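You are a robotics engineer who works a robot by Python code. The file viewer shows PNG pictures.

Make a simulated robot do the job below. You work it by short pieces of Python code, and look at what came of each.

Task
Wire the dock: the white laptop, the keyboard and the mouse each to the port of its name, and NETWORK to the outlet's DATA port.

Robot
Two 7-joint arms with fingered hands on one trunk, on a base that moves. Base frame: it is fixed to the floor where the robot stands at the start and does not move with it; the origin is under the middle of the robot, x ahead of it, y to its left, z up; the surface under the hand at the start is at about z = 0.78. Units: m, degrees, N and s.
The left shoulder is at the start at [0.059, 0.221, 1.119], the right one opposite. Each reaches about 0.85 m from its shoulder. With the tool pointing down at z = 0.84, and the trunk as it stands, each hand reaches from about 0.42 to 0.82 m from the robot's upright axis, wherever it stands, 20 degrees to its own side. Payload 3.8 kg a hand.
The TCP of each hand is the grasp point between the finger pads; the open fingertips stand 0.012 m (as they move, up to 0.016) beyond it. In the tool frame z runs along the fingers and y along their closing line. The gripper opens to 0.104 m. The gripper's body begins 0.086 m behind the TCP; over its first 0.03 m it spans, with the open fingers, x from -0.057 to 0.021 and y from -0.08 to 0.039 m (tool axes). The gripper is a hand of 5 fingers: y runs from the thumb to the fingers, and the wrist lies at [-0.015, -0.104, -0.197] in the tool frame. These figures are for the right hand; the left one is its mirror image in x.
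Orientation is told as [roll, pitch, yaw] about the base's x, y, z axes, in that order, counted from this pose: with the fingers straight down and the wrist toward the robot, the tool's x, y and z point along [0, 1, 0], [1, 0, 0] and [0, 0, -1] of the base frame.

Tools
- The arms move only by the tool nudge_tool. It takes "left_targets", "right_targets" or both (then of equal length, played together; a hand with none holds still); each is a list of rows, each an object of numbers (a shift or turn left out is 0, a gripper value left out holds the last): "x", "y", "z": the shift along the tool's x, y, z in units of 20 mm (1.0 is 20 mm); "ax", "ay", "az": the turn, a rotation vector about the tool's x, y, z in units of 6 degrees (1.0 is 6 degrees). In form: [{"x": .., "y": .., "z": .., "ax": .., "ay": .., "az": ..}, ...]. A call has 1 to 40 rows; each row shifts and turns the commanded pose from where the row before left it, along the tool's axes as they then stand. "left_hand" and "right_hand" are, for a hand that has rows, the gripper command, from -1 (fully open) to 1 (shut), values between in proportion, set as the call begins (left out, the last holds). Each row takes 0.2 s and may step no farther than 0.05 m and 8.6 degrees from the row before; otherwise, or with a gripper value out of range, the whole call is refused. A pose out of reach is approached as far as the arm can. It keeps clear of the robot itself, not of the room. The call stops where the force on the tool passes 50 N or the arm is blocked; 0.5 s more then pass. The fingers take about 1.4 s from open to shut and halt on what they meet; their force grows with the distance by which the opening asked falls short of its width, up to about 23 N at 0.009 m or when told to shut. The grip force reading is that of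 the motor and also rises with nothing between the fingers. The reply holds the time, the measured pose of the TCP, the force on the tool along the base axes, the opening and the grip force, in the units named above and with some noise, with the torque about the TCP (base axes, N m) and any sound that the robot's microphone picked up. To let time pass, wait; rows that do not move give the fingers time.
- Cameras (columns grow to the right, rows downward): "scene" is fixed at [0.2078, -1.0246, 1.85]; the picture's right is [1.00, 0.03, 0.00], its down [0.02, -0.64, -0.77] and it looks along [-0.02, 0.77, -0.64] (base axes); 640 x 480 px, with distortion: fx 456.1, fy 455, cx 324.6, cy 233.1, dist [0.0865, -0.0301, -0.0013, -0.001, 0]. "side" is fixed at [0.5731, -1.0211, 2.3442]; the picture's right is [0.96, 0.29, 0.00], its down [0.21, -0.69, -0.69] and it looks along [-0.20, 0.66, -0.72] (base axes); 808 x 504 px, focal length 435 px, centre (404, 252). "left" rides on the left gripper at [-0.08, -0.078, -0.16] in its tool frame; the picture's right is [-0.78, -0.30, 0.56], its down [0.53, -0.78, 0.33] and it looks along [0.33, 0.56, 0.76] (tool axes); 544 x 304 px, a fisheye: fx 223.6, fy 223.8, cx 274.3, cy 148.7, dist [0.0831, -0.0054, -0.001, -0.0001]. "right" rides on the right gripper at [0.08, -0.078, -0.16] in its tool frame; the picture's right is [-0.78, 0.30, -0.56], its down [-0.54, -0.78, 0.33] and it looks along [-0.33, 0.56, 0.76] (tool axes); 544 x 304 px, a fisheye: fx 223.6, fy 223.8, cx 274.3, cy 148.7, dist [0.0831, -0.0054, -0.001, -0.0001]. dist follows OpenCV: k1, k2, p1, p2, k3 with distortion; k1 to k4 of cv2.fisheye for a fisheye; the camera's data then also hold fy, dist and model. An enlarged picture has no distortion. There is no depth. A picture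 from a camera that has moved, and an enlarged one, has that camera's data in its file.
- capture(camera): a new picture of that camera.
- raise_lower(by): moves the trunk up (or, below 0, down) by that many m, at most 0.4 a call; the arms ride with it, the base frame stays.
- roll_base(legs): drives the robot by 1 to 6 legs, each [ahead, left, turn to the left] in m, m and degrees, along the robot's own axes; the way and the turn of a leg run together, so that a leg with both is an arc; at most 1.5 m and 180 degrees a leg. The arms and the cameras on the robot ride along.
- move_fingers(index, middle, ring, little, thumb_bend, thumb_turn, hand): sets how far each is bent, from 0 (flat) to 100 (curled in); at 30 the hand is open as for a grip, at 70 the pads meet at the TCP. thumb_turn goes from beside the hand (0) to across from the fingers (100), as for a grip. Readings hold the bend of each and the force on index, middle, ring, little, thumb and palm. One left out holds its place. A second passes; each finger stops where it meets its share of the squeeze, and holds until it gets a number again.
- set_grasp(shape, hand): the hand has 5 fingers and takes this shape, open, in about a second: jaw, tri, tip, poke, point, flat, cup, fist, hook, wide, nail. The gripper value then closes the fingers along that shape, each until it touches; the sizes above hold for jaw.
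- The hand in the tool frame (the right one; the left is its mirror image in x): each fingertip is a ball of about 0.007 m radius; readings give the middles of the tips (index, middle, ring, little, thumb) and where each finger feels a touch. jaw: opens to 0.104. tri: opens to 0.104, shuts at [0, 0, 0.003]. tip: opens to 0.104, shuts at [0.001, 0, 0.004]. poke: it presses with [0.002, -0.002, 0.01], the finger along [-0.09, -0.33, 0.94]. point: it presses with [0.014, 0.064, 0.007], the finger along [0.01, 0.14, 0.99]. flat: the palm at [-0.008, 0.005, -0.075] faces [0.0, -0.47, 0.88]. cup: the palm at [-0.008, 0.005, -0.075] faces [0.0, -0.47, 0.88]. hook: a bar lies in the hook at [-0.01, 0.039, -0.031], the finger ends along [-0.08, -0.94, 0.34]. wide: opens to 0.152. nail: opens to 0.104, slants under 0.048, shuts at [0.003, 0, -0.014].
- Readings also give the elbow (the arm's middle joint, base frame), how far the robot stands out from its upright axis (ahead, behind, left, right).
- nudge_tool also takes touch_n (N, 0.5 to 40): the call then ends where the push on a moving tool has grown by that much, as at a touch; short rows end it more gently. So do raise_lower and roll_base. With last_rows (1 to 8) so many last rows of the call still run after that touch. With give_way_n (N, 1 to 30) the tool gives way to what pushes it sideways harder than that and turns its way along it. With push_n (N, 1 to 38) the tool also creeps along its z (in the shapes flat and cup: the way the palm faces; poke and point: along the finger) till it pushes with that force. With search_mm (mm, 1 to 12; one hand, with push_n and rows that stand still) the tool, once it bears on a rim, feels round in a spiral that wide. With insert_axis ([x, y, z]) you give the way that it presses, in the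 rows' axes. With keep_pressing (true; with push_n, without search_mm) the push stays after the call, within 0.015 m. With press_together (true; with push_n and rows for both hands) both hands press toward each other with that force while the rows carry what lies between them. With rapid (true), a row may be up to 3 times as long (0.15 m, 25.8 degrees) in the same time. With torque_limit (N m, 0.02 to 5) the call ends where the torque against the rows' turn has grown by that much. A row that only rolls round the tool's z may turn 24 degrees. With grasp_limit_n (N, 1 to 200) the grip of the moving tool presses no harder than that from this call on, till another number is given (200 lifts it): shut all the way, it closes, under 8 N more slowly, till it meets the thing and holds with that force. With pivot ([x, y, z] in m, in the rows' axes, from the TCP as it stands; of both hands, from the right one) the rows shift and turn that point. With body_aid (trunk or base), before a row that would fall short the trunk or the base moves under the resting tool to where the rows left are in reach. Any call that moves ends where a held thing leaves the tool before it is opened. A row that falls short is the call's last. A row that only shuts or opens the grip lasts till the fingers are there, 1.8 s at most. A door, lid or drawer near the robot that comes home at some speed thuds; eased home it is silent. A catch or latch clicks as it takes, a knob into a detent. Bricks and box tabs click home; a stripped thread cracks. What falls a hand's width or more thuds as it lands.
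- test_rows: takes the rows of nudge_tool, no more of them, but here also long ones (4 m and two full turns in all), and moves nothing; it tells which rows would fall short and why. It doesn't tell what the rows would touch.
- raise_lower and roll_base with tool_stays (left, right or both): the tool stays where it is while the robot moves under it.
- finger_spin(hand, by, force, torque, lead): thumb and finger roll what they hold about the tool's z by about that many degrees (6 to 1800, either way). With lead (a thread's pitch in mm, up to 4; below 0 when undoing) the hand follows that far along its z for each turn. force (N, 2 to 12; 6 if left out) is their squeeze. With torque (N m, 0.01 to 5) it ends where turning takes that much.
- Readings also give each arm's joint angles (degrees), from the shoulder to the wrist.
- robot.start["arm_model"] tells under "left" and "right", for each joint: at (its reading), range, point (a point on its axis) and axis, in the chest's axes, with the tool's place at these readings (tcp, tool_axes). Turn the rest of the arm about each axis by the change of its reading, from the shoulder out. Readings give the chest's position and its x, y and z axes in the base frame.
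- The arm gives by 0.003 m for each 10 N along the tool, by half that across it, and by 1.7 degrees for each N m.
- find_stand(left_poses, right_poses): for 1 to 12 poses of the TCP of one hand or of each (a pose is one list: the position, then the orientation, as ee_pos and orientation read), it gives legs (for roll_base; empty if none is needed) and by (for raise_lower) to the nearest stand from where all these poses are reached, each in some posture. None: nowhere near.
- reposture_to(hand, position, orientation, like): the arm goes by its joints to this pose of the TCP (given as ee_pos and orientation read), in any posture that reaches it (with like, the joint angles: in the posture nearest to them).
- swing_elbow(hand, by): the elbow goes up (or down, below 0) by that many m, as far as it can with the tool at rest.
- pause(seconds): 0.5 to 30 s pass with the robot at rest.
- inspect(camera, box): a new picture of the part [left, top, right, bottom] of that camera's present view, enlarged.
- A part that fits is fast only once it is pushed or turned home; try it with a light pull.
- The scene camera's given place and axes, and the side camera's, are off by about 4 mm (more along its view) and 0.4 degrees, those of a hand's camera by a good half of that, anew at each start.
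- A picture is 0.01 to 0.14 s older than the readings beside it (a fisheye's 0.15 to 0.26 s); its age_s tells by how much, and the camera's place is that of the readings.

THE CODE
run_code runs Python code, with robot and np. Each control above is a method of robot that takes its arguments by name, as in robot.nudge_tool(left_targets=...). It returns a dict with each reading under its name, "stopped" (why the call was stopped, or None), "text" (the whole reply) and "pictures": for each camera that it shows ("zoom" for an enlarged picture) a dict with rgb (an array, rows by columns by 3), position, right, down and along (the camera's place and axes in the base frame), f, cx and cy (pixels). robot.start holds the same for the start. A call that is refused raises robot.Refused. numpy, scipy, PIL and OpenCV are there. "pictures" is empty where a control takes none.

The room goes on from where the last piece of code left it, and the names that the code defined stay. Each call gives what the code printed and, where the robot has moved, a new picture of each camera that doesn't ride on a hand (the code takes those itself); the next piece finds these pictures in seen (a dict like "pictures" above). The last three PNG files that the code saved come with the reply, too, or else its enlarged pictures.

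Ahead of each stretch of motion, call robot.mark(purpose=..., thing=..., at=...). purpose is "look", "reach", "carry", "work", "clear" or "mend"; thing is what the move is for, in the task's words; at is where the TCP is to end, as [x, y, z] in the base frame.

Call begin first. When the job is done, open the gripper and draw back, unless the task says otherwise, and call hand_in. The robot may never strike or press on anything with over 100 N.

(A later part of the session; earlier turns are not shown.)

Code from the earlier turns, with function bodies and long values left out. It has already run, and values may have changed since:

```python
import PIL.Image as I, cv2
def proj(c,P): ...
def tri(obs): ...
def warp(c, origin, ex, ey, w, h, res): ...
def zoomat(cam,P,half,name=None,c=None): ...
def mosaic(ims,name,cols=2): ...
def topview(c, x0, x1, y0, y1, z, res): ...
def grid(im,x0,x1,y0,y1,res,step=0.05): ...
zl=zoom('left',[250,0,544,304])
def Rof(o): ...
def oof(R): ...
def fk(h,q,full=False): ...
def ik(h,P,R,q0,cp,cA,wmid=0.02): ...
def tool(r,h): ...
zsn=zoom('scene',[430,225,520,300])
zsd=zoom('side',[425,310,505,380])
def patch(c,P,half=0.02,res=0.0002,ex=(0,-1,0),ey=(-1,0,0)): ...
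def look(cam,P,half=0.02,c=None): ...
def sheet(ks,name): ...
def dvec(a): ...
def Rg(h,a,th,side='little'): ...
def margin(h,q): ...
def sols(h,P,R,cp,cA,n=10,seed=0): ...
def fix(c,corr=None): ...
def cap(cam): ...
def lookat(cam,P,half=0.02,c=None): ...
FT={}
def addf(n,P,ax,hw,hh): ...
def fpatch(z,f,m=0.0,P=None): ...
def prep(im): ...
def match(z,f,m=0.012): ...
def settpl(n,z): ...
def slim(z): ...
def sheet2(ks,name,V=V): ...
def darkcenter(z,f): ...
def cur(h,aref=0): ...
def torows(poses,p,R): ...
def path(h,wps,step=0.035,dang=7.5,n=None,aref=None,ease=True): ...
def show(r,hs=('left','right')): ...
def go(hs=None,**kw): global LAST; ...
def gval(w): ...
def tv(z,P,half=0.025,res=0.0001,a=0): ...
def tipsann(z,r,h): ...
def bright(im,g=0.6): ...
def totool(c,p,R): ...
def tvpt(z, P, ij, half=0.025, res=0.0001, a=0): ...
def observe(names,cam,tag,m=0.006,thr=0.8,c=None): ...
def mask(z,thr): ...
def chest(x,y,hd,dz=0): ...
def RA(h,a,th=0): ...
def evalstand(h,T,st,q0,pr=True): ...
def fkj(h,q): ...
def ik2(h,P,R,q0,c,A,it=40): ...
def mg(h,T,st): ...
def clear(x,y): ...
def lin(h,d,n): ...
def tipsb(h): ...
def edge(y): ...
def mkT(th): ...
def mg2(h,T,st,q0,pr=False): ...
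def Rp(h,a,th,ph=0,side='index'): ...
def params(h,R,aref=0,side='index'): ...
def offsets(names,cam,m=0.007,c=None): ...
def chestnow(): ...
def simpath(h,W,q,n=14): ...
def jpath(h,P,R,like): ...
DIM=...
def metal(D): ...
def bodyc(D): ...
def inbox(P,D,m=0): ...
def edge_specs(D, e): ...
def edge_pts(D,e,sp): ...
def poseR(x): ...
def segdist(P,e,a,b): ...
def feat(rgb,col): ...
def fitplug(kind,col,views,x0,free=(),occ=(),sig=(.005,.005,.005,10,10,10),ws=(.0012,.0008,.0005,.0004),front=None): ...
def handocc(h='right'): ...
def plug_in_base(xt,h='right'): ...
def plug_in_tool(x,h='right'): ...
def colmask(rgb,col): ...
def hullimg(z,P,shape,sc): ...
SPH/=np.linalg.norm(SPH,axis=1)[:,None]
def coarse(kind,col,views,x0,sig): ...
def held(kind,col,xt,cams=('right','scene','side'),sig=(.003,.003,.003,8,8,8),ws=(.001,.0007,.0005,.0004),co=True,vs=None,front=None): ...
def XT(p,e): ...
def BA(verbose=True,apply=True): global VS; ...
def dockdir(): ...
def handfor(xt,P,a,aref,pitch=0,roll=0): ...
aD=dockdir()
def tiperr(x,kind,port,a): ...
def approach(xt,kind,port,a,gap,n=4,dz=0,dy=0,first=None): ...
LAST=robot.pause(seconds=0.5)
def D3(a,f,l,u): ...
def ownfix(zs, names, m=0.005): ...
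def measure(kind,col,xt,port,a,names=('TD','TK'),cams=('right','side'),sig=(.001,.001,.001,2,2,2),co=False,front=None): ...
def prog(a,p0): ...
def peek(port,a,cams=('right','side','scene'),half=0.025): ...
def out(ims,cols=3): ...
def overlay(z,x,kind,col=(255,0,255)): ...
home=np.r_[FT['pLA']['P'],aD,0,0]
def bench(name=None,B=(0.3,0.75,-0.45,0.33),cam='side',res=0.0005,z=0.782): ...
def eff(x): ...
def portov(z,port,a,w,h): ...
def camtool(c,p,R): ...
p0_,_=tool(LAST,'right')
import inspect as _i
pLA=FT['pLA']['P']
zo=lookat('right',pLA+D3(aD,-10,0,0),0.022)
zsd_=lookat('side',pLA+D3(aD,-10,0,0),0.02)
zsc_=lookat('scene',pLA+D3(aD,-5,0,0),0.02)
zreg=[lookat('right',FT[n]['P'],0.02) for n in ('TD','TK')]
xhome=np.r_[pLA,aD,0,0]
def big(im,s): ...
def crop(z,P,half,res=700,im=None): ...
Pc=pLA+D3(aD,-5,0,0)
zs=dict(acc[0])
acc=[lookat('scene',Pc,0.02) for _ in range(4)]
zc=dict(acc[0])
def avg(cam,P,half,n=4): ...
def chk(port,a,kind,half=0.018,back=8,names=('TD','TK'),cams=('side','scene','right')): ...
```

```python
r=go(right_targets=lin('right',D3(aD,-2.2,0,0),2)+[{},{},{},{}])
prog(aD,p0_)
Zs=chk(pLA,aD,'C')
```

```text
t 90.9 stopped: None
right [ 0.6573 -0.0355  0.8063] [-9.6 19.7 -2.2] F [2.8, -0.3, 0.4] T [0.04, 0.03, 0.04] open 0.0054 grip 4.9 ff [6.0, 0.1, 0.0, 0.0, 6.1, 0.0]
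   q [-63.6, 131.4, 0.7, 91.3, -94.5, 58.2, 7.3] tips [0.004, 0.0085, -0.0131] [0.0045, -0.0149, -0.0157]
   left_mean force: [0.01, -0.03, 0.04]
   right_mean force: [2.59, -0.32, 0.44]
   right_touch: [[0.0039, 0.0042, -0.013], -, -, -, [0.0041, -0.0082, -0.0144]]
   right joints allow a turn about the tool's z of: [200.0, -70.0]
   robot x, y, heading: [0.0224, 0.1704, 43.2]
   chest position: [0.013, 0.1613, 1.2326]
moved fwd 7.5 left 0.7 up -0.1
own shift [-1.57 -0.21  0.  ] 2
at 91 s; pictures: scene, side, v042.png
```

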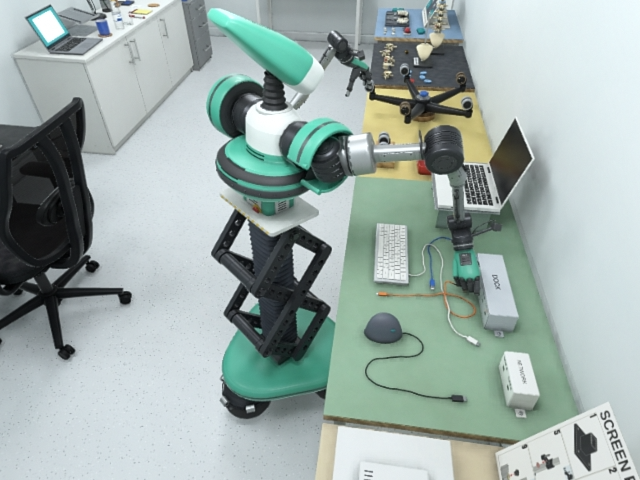

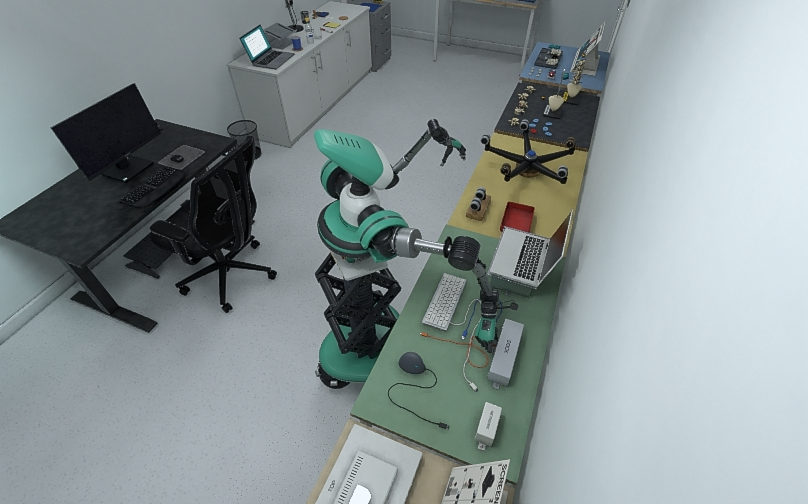

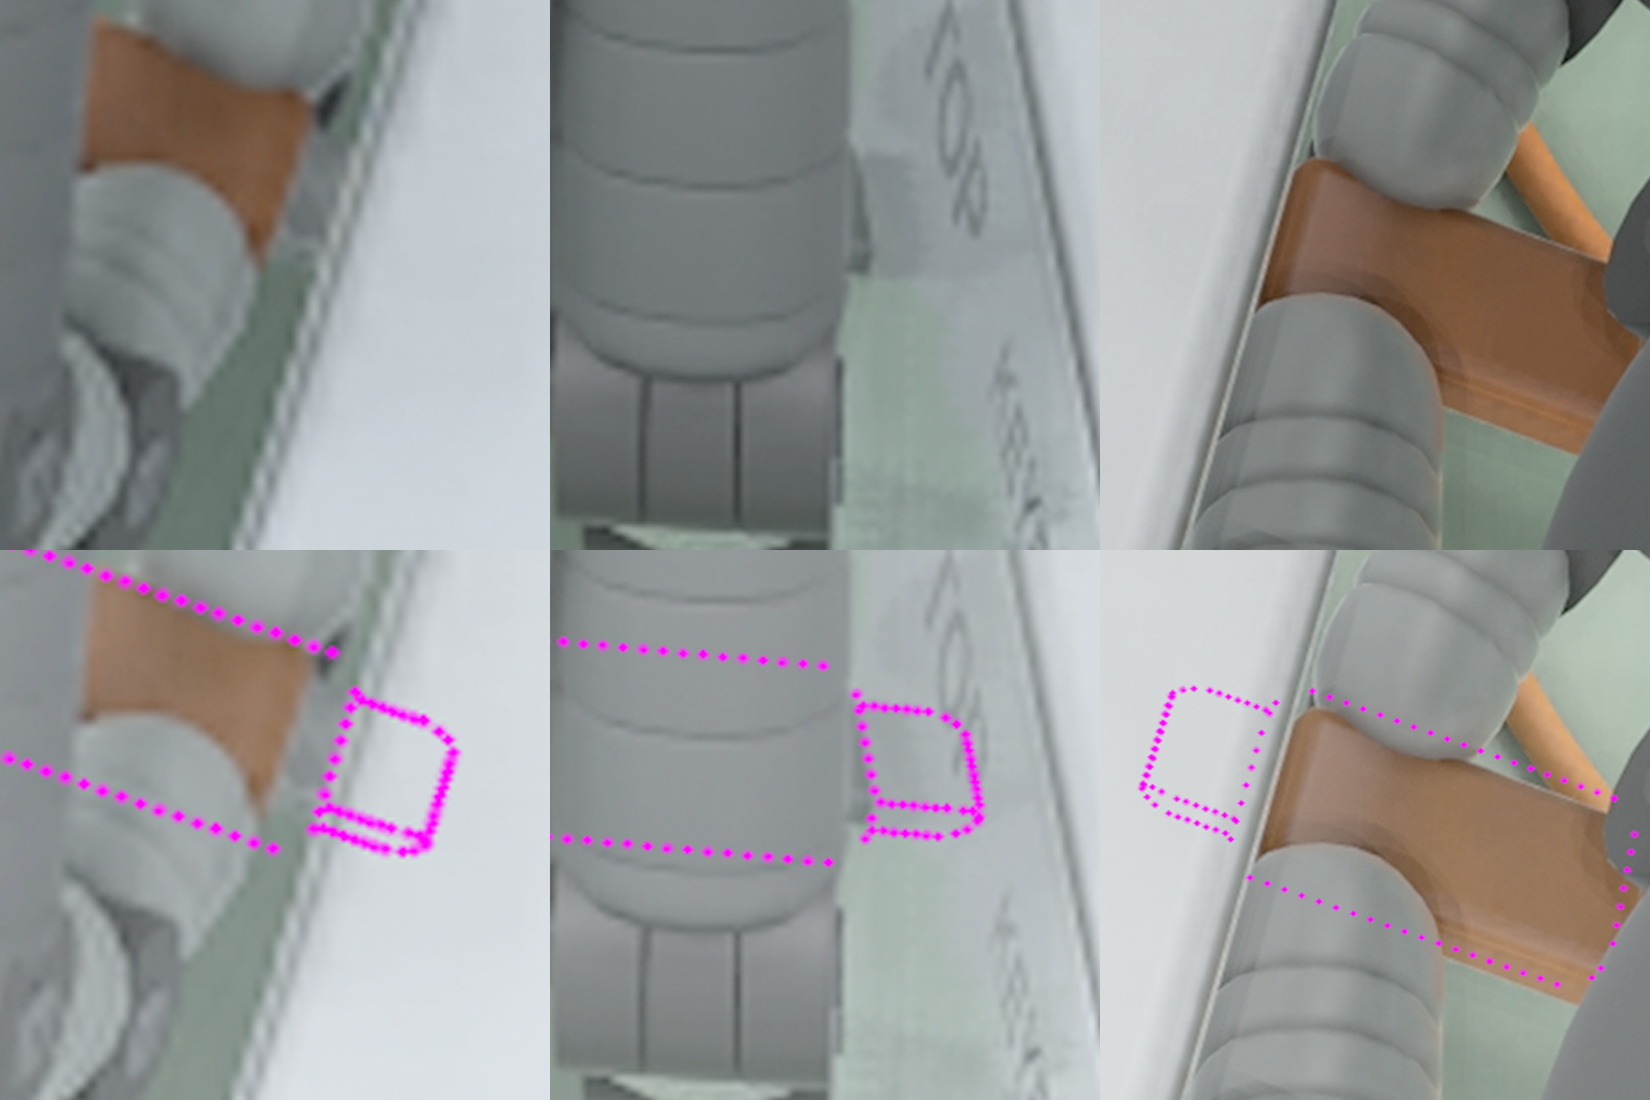

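```python
print(gval(0.015))
r=go(right_targets=[{}]+lin('right',D3(aD,-27,0,-1.5),4)+[{},{}],right_hand=gval(0.015))
prog(aD,p0_)
print(tipsb('right'))
Zs=chk(pLA,aD,'C',half=0.03,back=20)
```

```text
0.7115384615384615
t 93.1 stopped: None
right [ 0.629  -0.0337  0.8048] [-9.6 19.7 -2.3] F [0.0, -0.5, -0.5] T [0.02, -0.03, 0.0] open 0.0149 grip 0.0 ff [0.0, 0.1, 0.1, 0.0, 0.1, 0.1]
   q [-61.8, 131.9, -0.9, 97.4, -97.0, 58.4, 13.0] tips [0.0029, 0.0147, -0.0132] [0.0032, -0.016, -0.0154]
   left_mean force: [0.36, -0.65, -0.04]
   right_mean force: [-0.11, -0.34, -0.01]
   right joints allow a turn about the tool's z of: [200.0, -70.0]
   robot x, y, heading: [0.0223, 0.1704, 43.2]
   chest position: [0.0126, 0.1613, 1.2326]
moved fwd -20.9 left -0.4 up -1.6
[[ 0.6249 -0.0474  0.8188]
 [ 0.6296 -0.017   0.8197]]
own shift [-1.53 -1.36  0.58] 2
at 93 s; pictures: scene, side, v043.png
```

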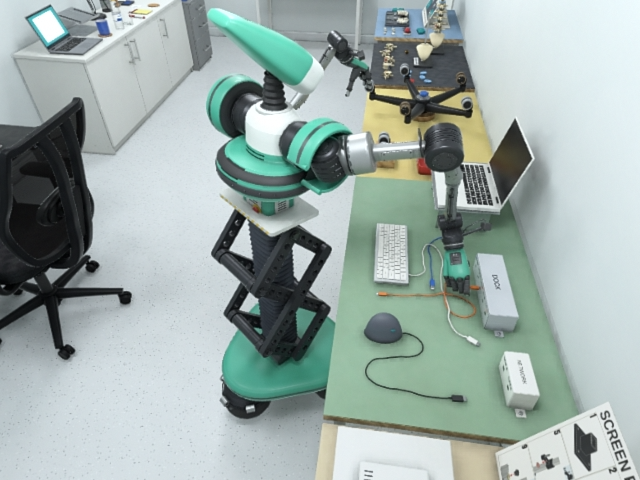

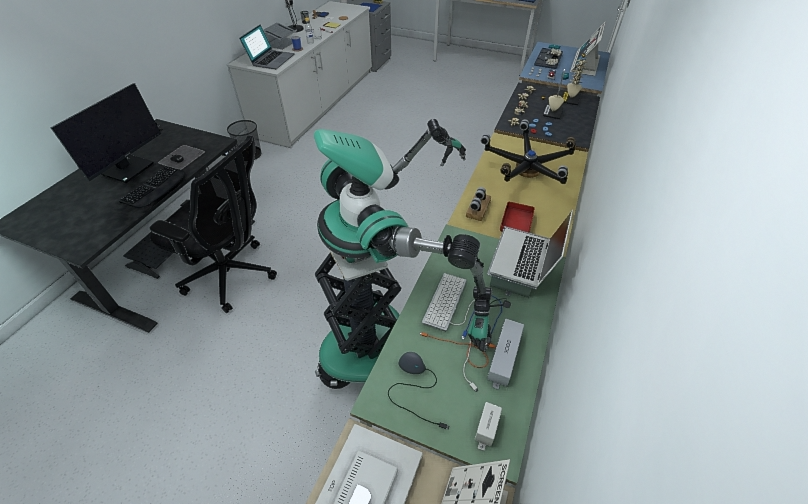

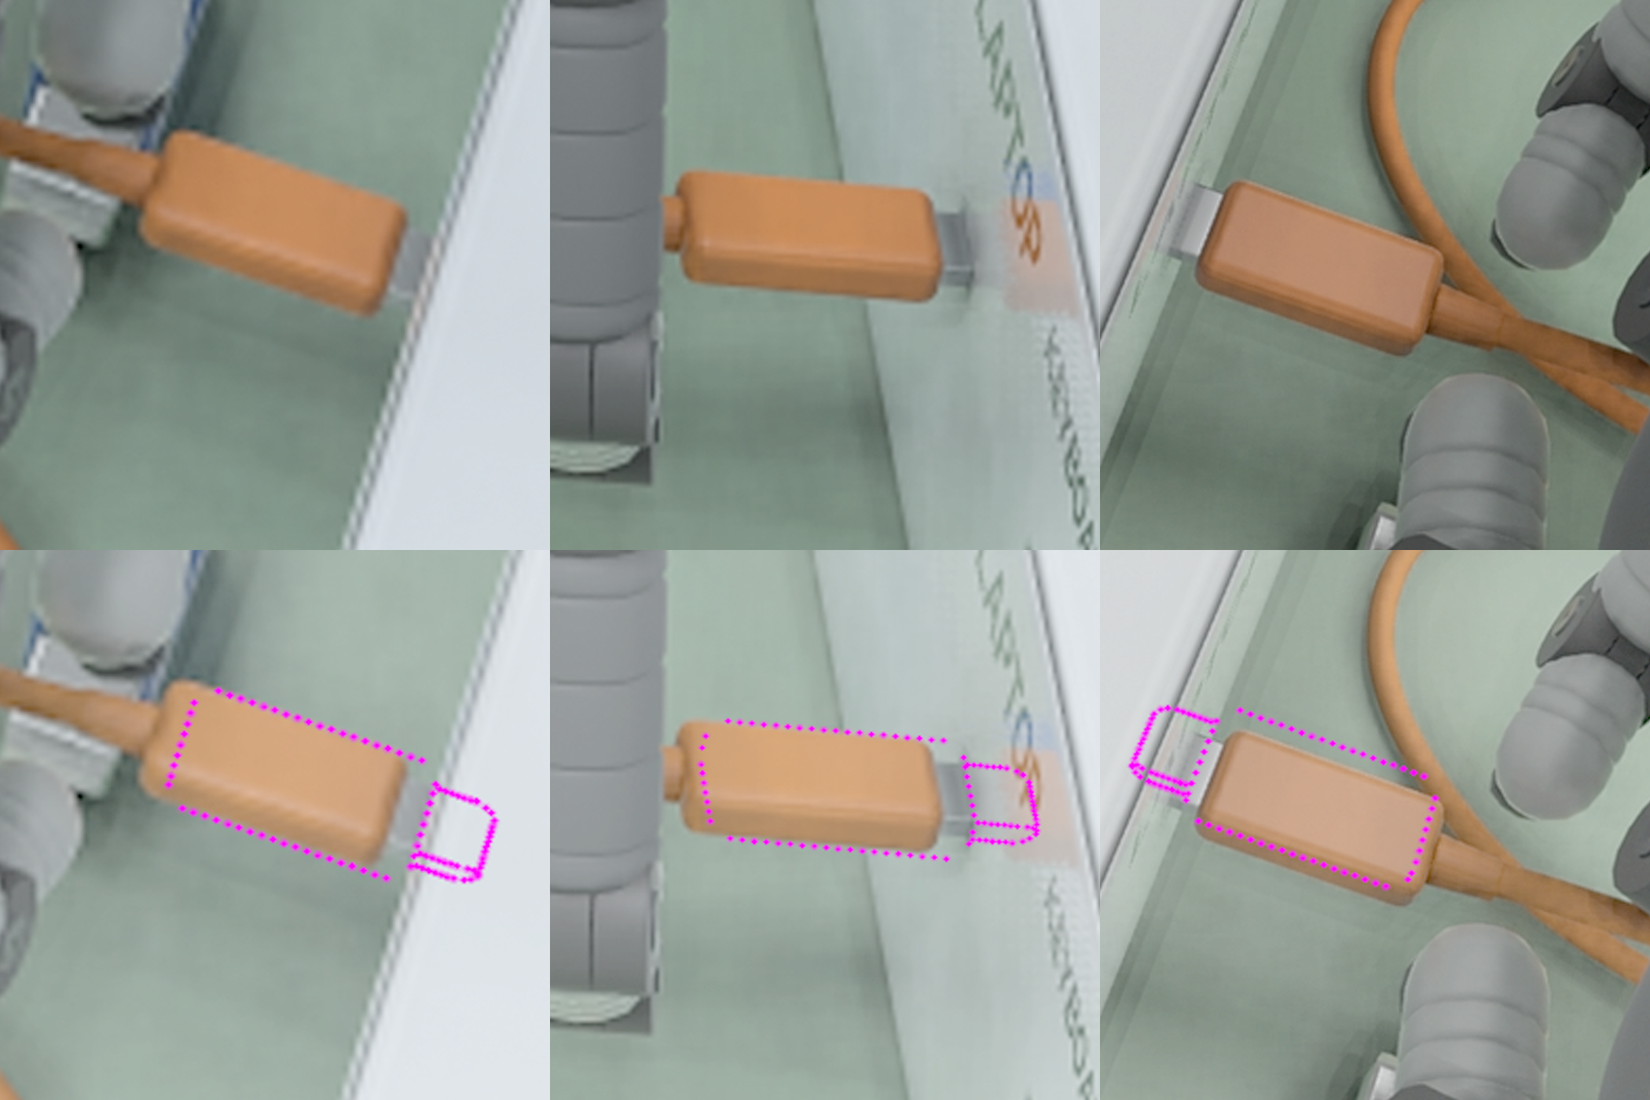

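```python
robot.mark(purpose="work",thing="laptop lead's plug: press home in the dock",at=[0.638,-0.0345,0.8048])
r=go(right_targets=[{}],right_hand=1,grasp_limit_n=5)
p1_=np.array(LAST['right_ee_pos'])
r=go(right_targets=lin('right',D3(aD,16,0,0),12)+[{},{}],touch_n=16)
print([l for l in r['text'].split('\n') if 'sound' in l or 'heard' in l or 'click' in l])
prog(aD,p1_)
Zs=chk(pLA,aD,'C',half=0.03,back=20)
```

```text
t 94.5 stopped: None
right [ 0.6288 -0.0337  0.8047] [-9.6 19.7 -2.3] F [-0.1, -0.7, -0.1] T [0.02, 0.01, 0.0] open 0.0002 grip 4.8 ff [2.7, 0.0, 0.0, 0.1, 2.7, 0.0]
   q [-61.8, 131.9, -0.8, 97.4, -97.0, 58.4, 13.0] tips [0.0046, 0.0042, -0.0143] [0.0031, -0.011, -0.0147]
   left_mean force: [-0.1, 0.0, -0.04]
   right_mean force: [-0.22, -0.21, -0.13]
   right_touch: [[0.0038, -0.0011, -0.013], -, -, -, [0.0047, -0.0051, -0.014]]
   right joints allow a turn about the tool's z of: [200.0, -70.0]
   robot x, y, heading: [0.0223, 0.1704, 43.2]
   chest position: [0.0125, 0.1613, 1.2326]
t 97.7 stopped: stopped in row 14 (right hand): the force on the tool changed by as much as was asked; the commanded pose now lies on the row's line, as far along as the tool got
right [ 0.6366 -0.0347  0.8049] [-9.7 19.7 -2.3] F [-6.3, 0.9, 0.1] T [0.01, -0.06, 0.0] open 0.0 grip 4.6 ff [6.9, 0.0, 0.0, 0.0, 3.3, 0.0]
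   q [-62.4, 131.7, -0.4, 95.6, -96.1, 58.3, 11.4] tips [0.0046, 0.0042, -0.0143] [0.0006, -0.0109, -0.0146]
   left_mean force: [0.11, 0.38, -0.25]
   right_mean force: [-16.17, 1.75, -0.25]
   right_touch: [[0.0079, 0.0022, -0.0118], -, -, -, [0.0007, -0.0055, -0.0137]]
   right joints allow a turn about the tool's z of: [200.0, -70.0]
   robot x, y, heading: [0.0226, 0.1704, 43.2]
   chest position: [0.0124, 0.162, 1.2332]
   heard: snap
   stopped in row 14 (right hand): the force on the tool changed by as much as was asked; the commanded pose now lies on the row's line, as far along as the tool got
['heard: snap']
moved fwd 7.9 left -0.2 up 0.2
own shift [-1.06 -1.08  1.33] 2
at 98 s; pictures: scene, side, v044.png
```

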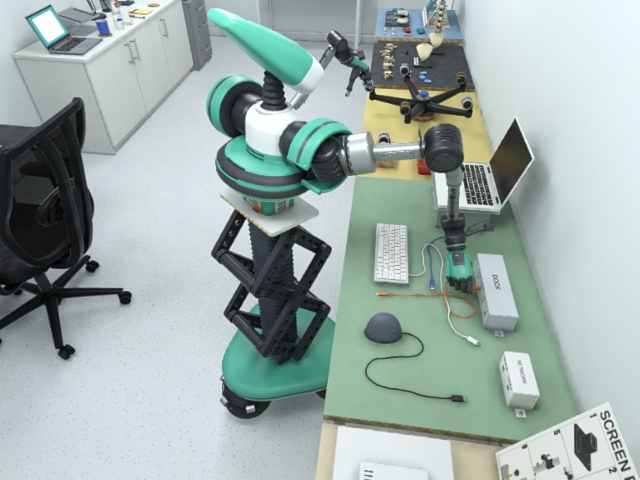

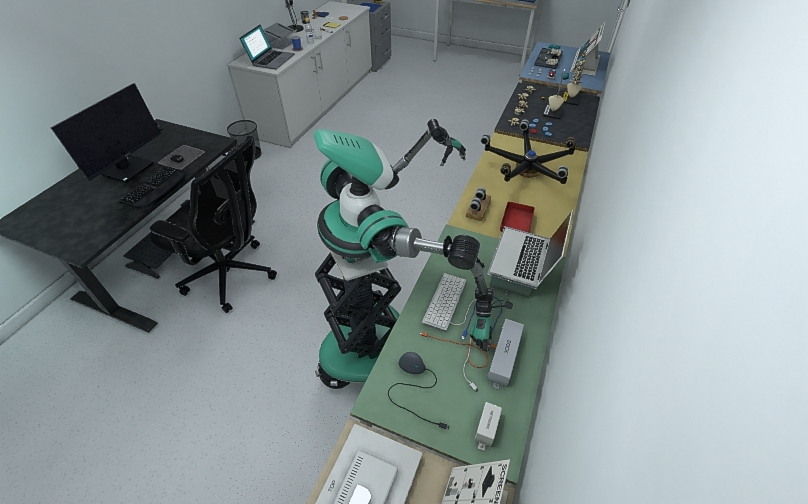

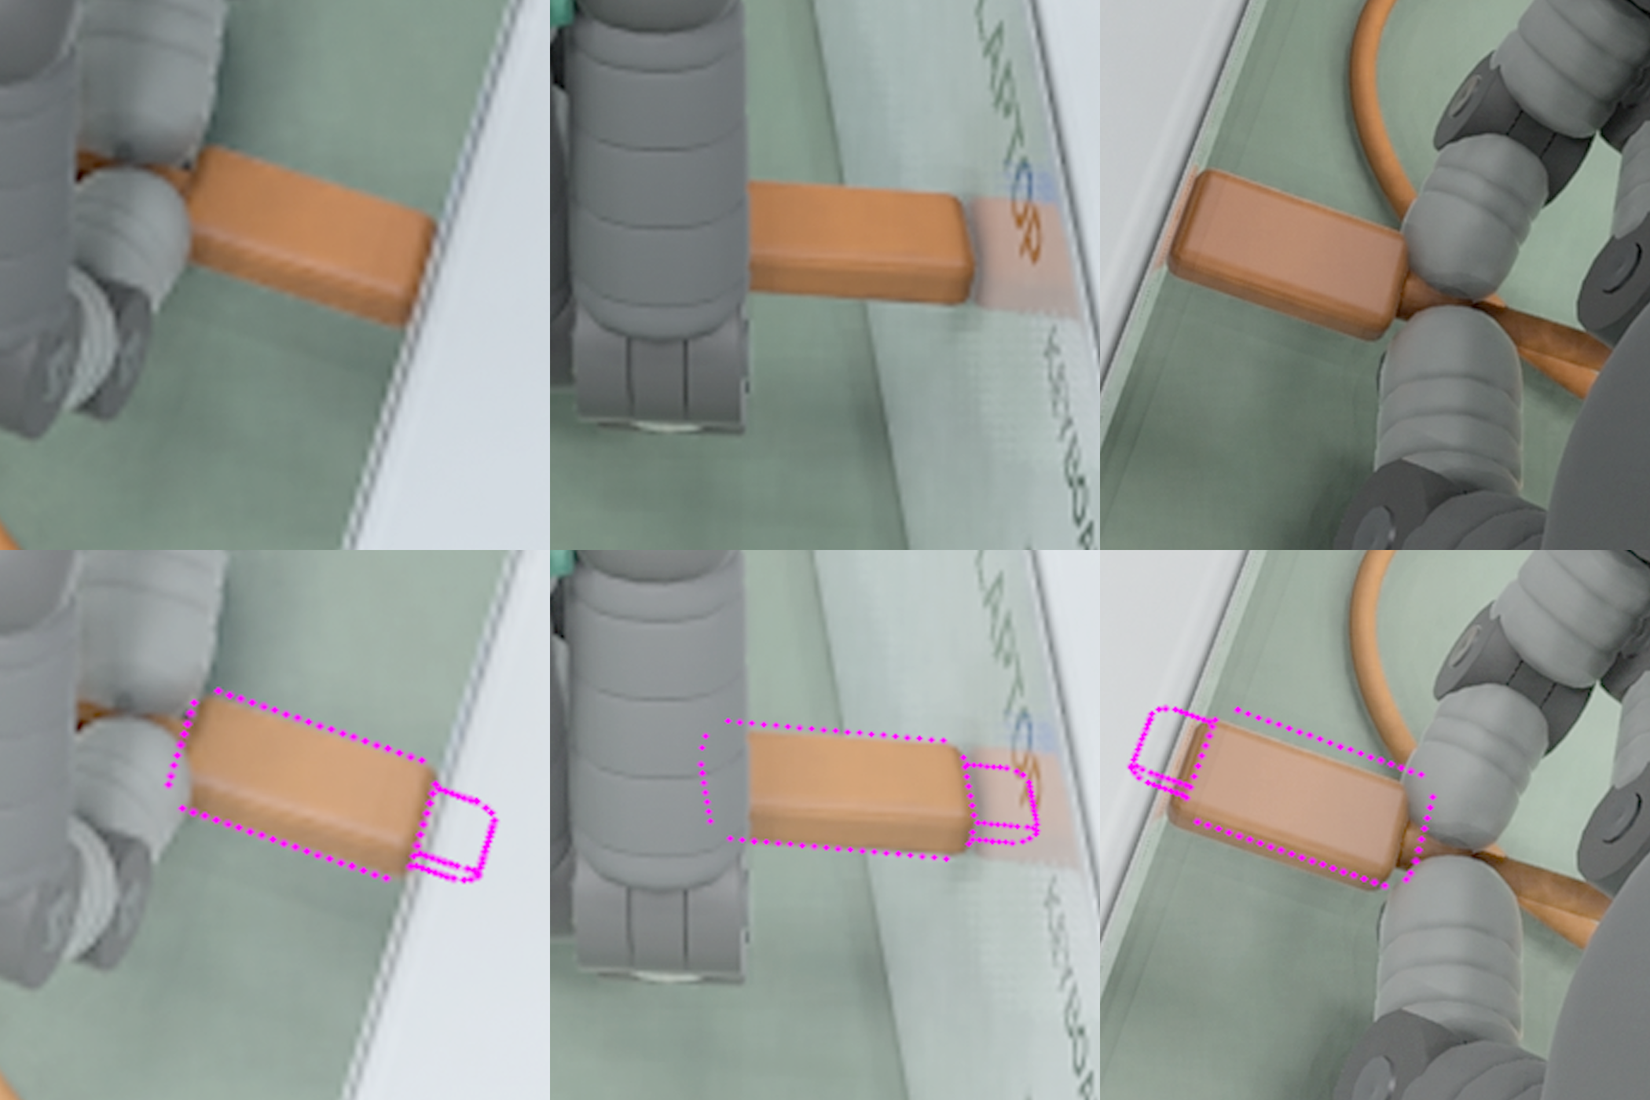

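```python
robot.mark(purpose="work",thing="laptop lead's plug in the dock: light pull",at=[0.634,-0.0343,0.8048])
r=go(right_targets=lin('right',D3(aD,-6.5,0,0),3)+[{},{},{}])
prog(aD,p1_)
z1=lookat('scene',pLA,0.03)
b=bench()
out([bright(crop(z1,pLA+D3(aD,-12,0,0),0.025)),b],2)
```

```text
t 99.4 stopped: None
right [ 0.6338 -0.0349  0.8047] [-9.6 19.7 -2.3] F [1.9, 0.2, 0.7] T [0.02, 0.03, 0.01] open 0.0 grip 5.3 ff [2.9, 0.1, 0.0, 0.0, 3.2, 0.0]
   q [-62.1, 131.7, -0.6, 96.3, -96.5, 58.4, 11.9] tips [0.0046, 0.004, -0.0125] [0.0023, -0.0108, -0.0151]
   left_mean force: [0.02, -0.08, 0.0]
   right_mean force: [2.72, -0.69, 0.45]
   right_touch: [[0.0036, -0.0002, -0.0125], -, -, -, [0.0028, -0.0052, -0.0126]]
   right joints allow a turn about the tool's z of: [200.0, -70.0]
   robot x, y, heading: [0.0223, 0.1705, 43.2]
   chest position: [0.0134, 0.1613, 1.2321]
moved fwd 5.1 left -0.7 up 0.0
at 99 s; pictures: scene, side, v045.png
```

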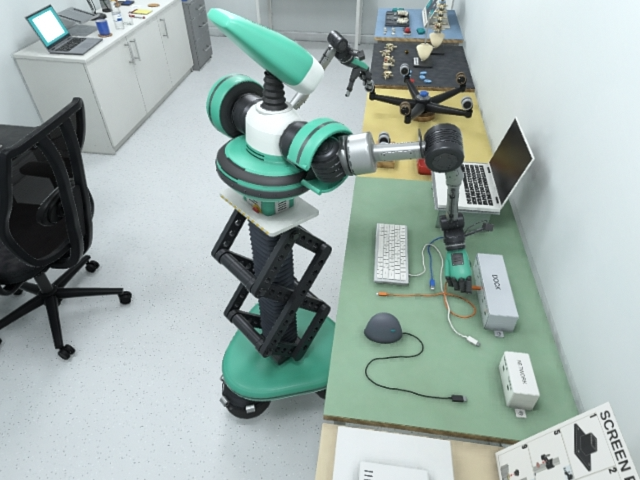

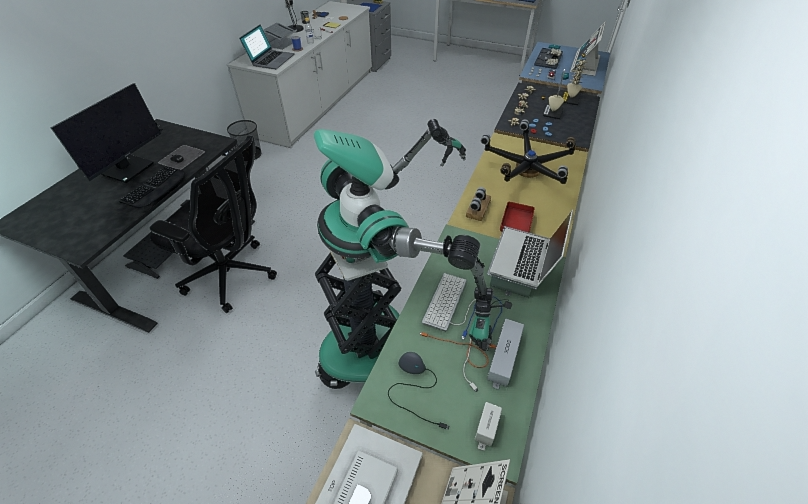

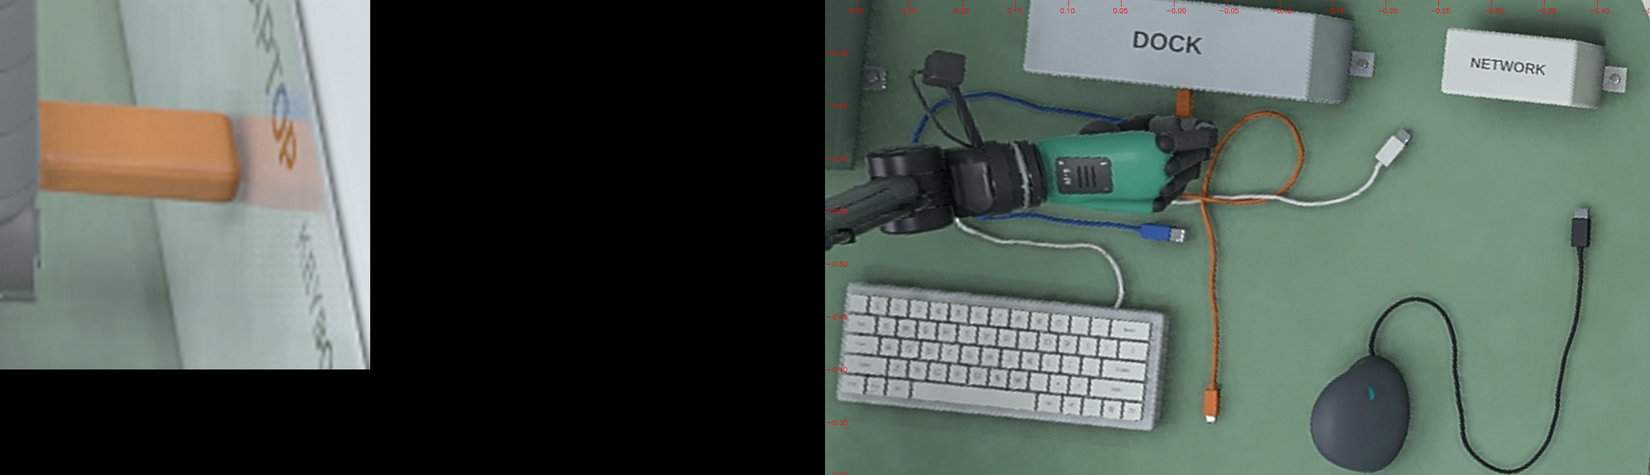

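```python
PA0=np.array([0.366,-0.036,0.783])
vsA=[avg('side',PA0,0.025,3),avg('scene',PA0,0.025,3)]
xA=fitplug('C','orange',vsA,np.r_[0.357,-0.036,0.783,180,0,0],sig=(0.005,0.005,0.0005,10,1,1))
print(xA)
xA=xA[0] if isinstance(xA,tuple) else xA
out([bright(crop(v,PA0,0.025,im=overlay(v,xA,'C'))) for v in vsA]+[bench(B=(0.45,0.68,-0.25,0.05),res=0.0003),bench(B=(0.45,0.68,-0.25,0.05),res=0.0003,cam='scene')],2)
```

```text
plug [ 0.3576 -0.0364  0.7833] yaw,pitch,roll [177.5   0.3   0.6] sd [0.09 0.21 0.26] [0.7 0.8 0.8] n [67, 68] med 0.12 {}
(array([  0.3576,  -0.0364,   0.7833, 177.5468,   0.2812,   0.554 ]), {'L': 0.0257, 'W': 0.0123, 'T': 0.0063, 'r': 0.0014, 'l': 0.0067, 'w': 0.00825, 't': 0.00245, 'tl': 0.0017, 'ti': 0.0006}, [array([[[133, 163, 143],
        [133, 164, 143],
        [133, 164, 143],
        ...,
        [118, 144, 125],
        [118, 144, 125],
        [118, 144, 125]],

       [[133, 164, 143],
        [133, 164, 143],
        [133, 164, 143],
        ...,
        [118, 145, 125],
        [118, 145, 125],
        [118, 145, 125]],

       [[132, 164, 143],
        [132, 164, 143],
        [132, 164, 143],
        ...,
        [119, 145, 126],
        [119, 145, 126],
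        [119, 145, 126]],

       ...,

       [[138, 168, 148],
        [138, 168, 148],
        [138, 168, 148],
        ...,
        [135, 165, 144],
        [135, 165, 144],
        [135, 165, 144]],

       [[138, 169, 149],
        [138, 168, 149],
        [138, 169, 148],
        ...,
        [135, 166, 144],
        [135, 166, 145],
        [135, 166, 145]],

       [[139, 169, 149],
        [138, 169, 149],
        [138, 169, 149],
        ...,
        [135, 166, 145],
        [135, 166, 145],
        [135, 166, 145]]], shape=(500, 500, 3), dtype=uint8), array([[[133, 164, 142],
        [134, 165, 142],
        [134, 165, 142],
        ...,
        [124, 152, 130],
        [124, 151, 130],
        [124, 151, 129]],

       [[133, 164, 142],
        [134, 165, 142],
        [134, 165, 142],
        ...,
        [125, 152, 131],
        [125, 152, 130],
        [125, 152, 130]],

       [[134, 165, 142],
        [134, 165, 142],
        [135, 165, 142],
        ...,
        [126, 153, 131],
        [126, 153, 131],
        [126, 153, 131]],

       ...,

       [[146, 179, 155],
        [145, 178, 155],
        [145, 178, 155],
        ...,
        [146, 179, 154],
        [147, 179, 155],
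        [147, 179, 155]],

       [[146, 179, 155],
        [145, 178, 155],
        [145, 178, 155],
        ...,
        [146, 179, 154],
        [147, 179, 155],
        [147, 179, 155]],

       [[146, 179, 155],
        [145, 178, 155],
        [145, 178, 155],
        ...,
        [146, 179, 154],
        [146, 179, 154],
        [146, 179, 154]]], shape=(500, 500, 3), dtype=uint8)])
at 99 s; pictures: v046.png
```

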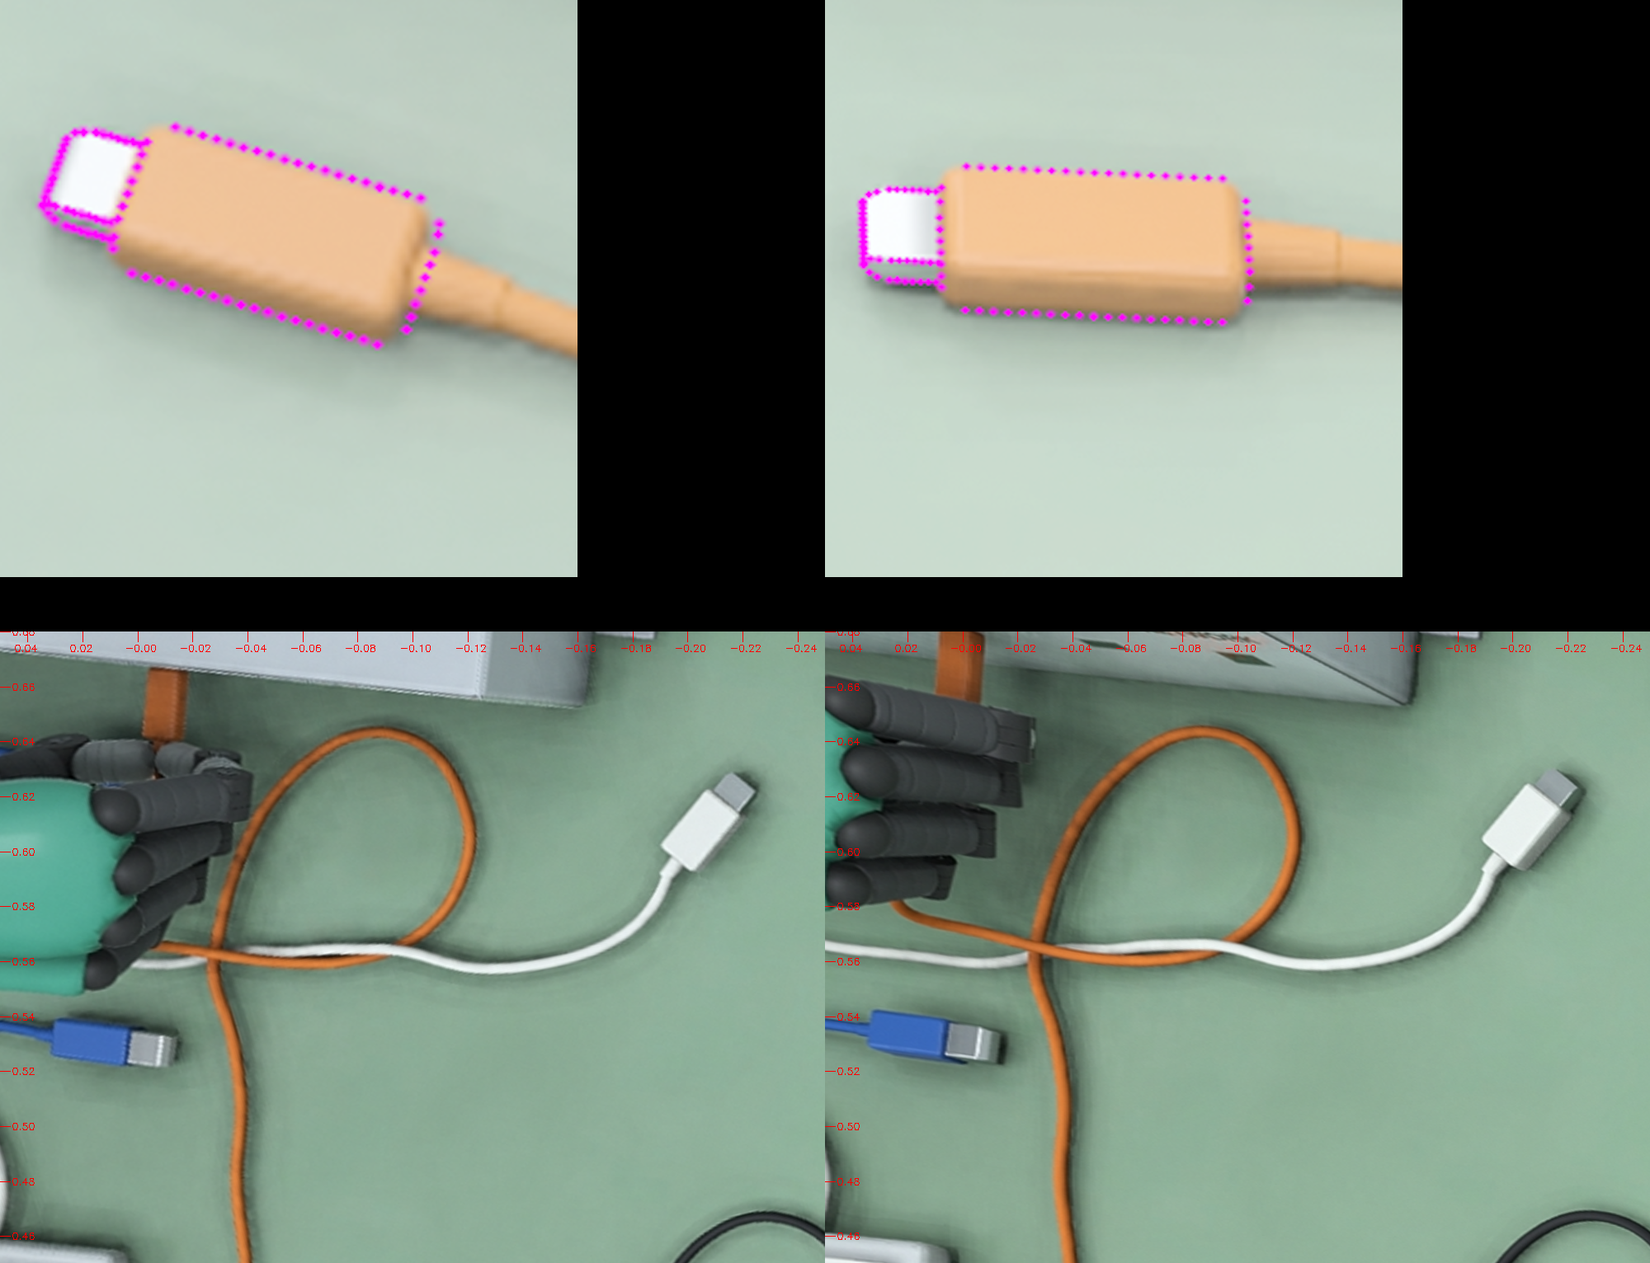

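```python
def isz(v): return isinstance(v,dict) and 'rgb' in v and 'position' in v
L=[]
for k,v in list(globals().items()):
    if isz(v): L.append((k,v))
    elif isinstance(v,dict):
        for k2,v2 in v.items():
            if isz(v2): L.append((k+'.'+str(k2),v2))
Pq=np.array([0.58,0.12,0.782])
for k,v in L:
    try:
        u,w=np.array(proj(v,Pq)).ravel()[:2]; H_,W_=v['rgb'].shape[:2]
        d=np.linalg.norm(Pq-np.array(v['position']))
        if 0<u<W_ and 0<w<H_: print(k,np.round(v['position'],2),(H_,W_),'mm/px %.2f'%(d/v['f']*1000),int(u),int(w))
    except Exception as e: pass
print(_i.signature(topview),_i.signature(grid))
```

```text
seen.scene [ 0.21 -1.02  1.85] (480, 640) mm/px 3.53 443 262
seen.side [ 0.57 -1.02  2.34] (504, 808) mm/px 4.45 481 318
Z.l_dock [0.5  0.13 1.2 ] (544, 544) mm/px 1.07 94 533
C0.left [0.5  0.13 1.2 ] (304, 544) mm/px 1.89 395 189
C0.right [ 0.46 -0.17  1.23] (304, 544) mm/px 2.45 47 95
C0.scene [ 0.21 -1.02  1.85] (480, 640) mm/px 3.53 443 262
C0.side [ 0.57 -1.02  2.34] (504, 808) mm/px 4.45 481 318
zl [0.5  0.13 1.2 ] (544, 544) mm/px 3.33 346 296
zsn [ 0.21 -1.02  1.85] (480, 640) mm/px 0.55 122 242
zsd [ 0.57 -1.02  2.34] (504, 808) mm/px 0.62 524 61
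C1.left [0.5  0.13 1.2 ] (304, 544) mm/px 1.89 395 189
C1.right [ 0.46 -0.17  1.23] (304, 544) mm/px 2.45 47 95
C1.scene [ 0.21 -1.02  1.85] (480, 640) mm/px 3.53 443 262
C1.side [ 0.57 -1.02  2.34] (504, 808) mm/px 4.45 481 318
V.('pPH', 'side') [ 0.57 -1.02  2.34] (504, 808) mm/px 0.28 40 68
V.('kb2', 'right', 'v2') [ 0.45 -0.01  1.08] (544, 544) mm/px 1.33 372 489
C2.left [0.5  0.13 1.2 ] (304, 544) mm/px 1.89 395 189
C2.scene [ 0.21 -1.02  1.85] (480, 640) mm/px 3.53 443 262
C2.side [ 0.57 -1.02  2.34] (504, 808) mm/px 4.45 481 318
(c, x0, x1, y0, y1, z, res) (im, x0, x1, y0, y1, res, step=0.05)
at 99 s; pictures: none, as the robot has not moved
```

```python
Bx=(0.42,0.72,-0.1,0.32)
ims=[]
for z in (zsd,zsn,zl):
    im=topview(z,*Bx,0.782,0.0005); 
    g_=grid(im,*Bx,0.0005,0.02)
    ims.append(im if g_ is None else g_)
ims.append(bench(B=Bx,res=0.0005))
out(ims,2)
```

```text
at 99 s; pictures: v047.png
```

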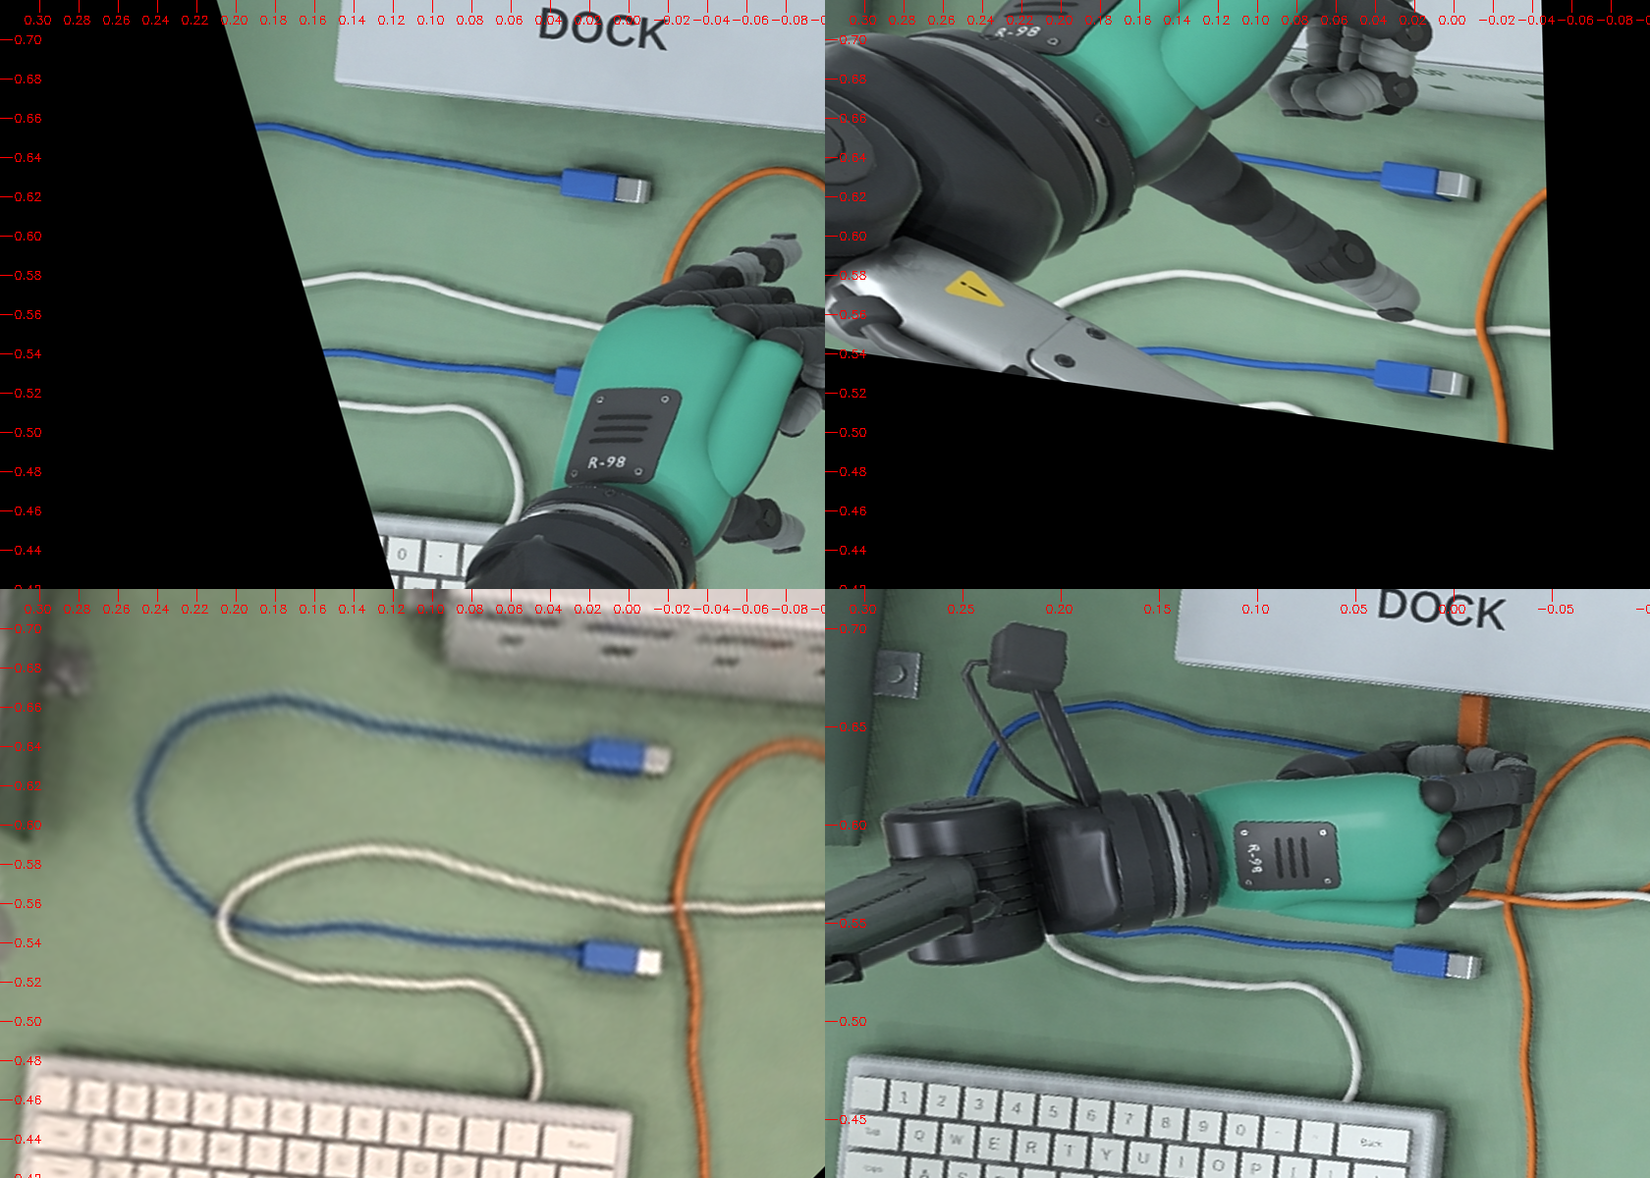

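```python
for k in ('T1','pip','dip','T2'):
    print(k, globals()[k] if not isinstance(globals()[k],dict) else list(globals()[k].keys()))
print(SPH if np.size(SPH)<200 else len(SPH))
print(DIM)
PB2=np.array([0.532,0.003,0.786])
vs2=[avg('side',PB2,0.03,4),avg('scene',PB2,0.03,4)]
Pt=np.mean(tipsb('right'),0)
zz1=lookat('right',Pt,0.06); zz2=lookat('scene',Pt+[0,0,0.02],0.06); zz3=lookat('side',Pt+[0,0,0.02],0.06)
out([bright(crop(v,PB2,0.035)) for v in vs2]+[bright(z['rgb']) for z in (zz1,zz2,zz3)],3)
```

```text
T1 ['position', 'right', 'down', 'along', 'f', 'cx', 'cy', 'age_s', 'rgb', 'cam']
pip [ 0.012   0.0386 -0.0391]
dip [ 0.01    0.0287 -0.0173]
T2 ['position', 'right', 'down', 'along', 'f', 'cx', 'cy', 'age_s', 'rgb', 'cam']
[[-0.5774 -0.5774 -0.5774]
 [-0.7071 -0.7071  0.    ]
 [-0.5774 -0.5774  0.5774]
 [-0.7071  0.     -0.7071]
 [-1.      0.      0.    ]
 [-0.7071  0.      0.7071]
 [-0.5774  0.5774 -0.5774]
 [-0.7071  0.7071  0.    ]
 [-0.5774  0.5774  0.5774]
 [ 0.     -0.7071 -0.7071]
 [ 0.     -1.      0.    ]
 [ 0.     -0.7071  0.7071]
 [ 0.      0.     -1.    ]
 [ 0.      0.      1.    ]
 [ 0.      0.7071 -0.7071]
 [ 0.      1.      0.    ]
 [ 0.      0.7071  0.7071]
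 [ 0.5774 -0.5774 -0.5774]
 [ 0.7071 -0.7071  0.    ]
 [ 0.5774 -0.5774  0.5774]
 [ 0.7071  0.     -0.7071]
 [ 1.      0.      0.    ]
 [ 0.7071  0.      0.7071]
 [ 0.5774  0.5774 -0.5774]
 [ 0.7071  0.7071  0.    ]
 [ 0.5774  0.5774  0.5774]]
{'C': {'L': 0.0257, 'W': 0.0123, 'T': 0.0063, 'r': 0.0014, 'l': 0.0067, 'w': 0.00825, 't': 0.00245, 'tl': 0.0017, 'ti': 0.0006}, 'A': {'L': 0.028, 'W': 0.016, 'T': 0.008, 'r': 0.0016, 'l': 0.01, 'w': 0.012, 't': 0.0045, 'tl': 0.003, 'ti': 0.001}, 'N': {'L': 0.028, 'W': 0.015, 'T': 0.012, 'r': 0.0016, 'l': 0.014, 'w': 0.0117, 't': 0.008, 'tl': 0.003, 'ti': 0.001}}
at 99 s; pictures: v048.png
```

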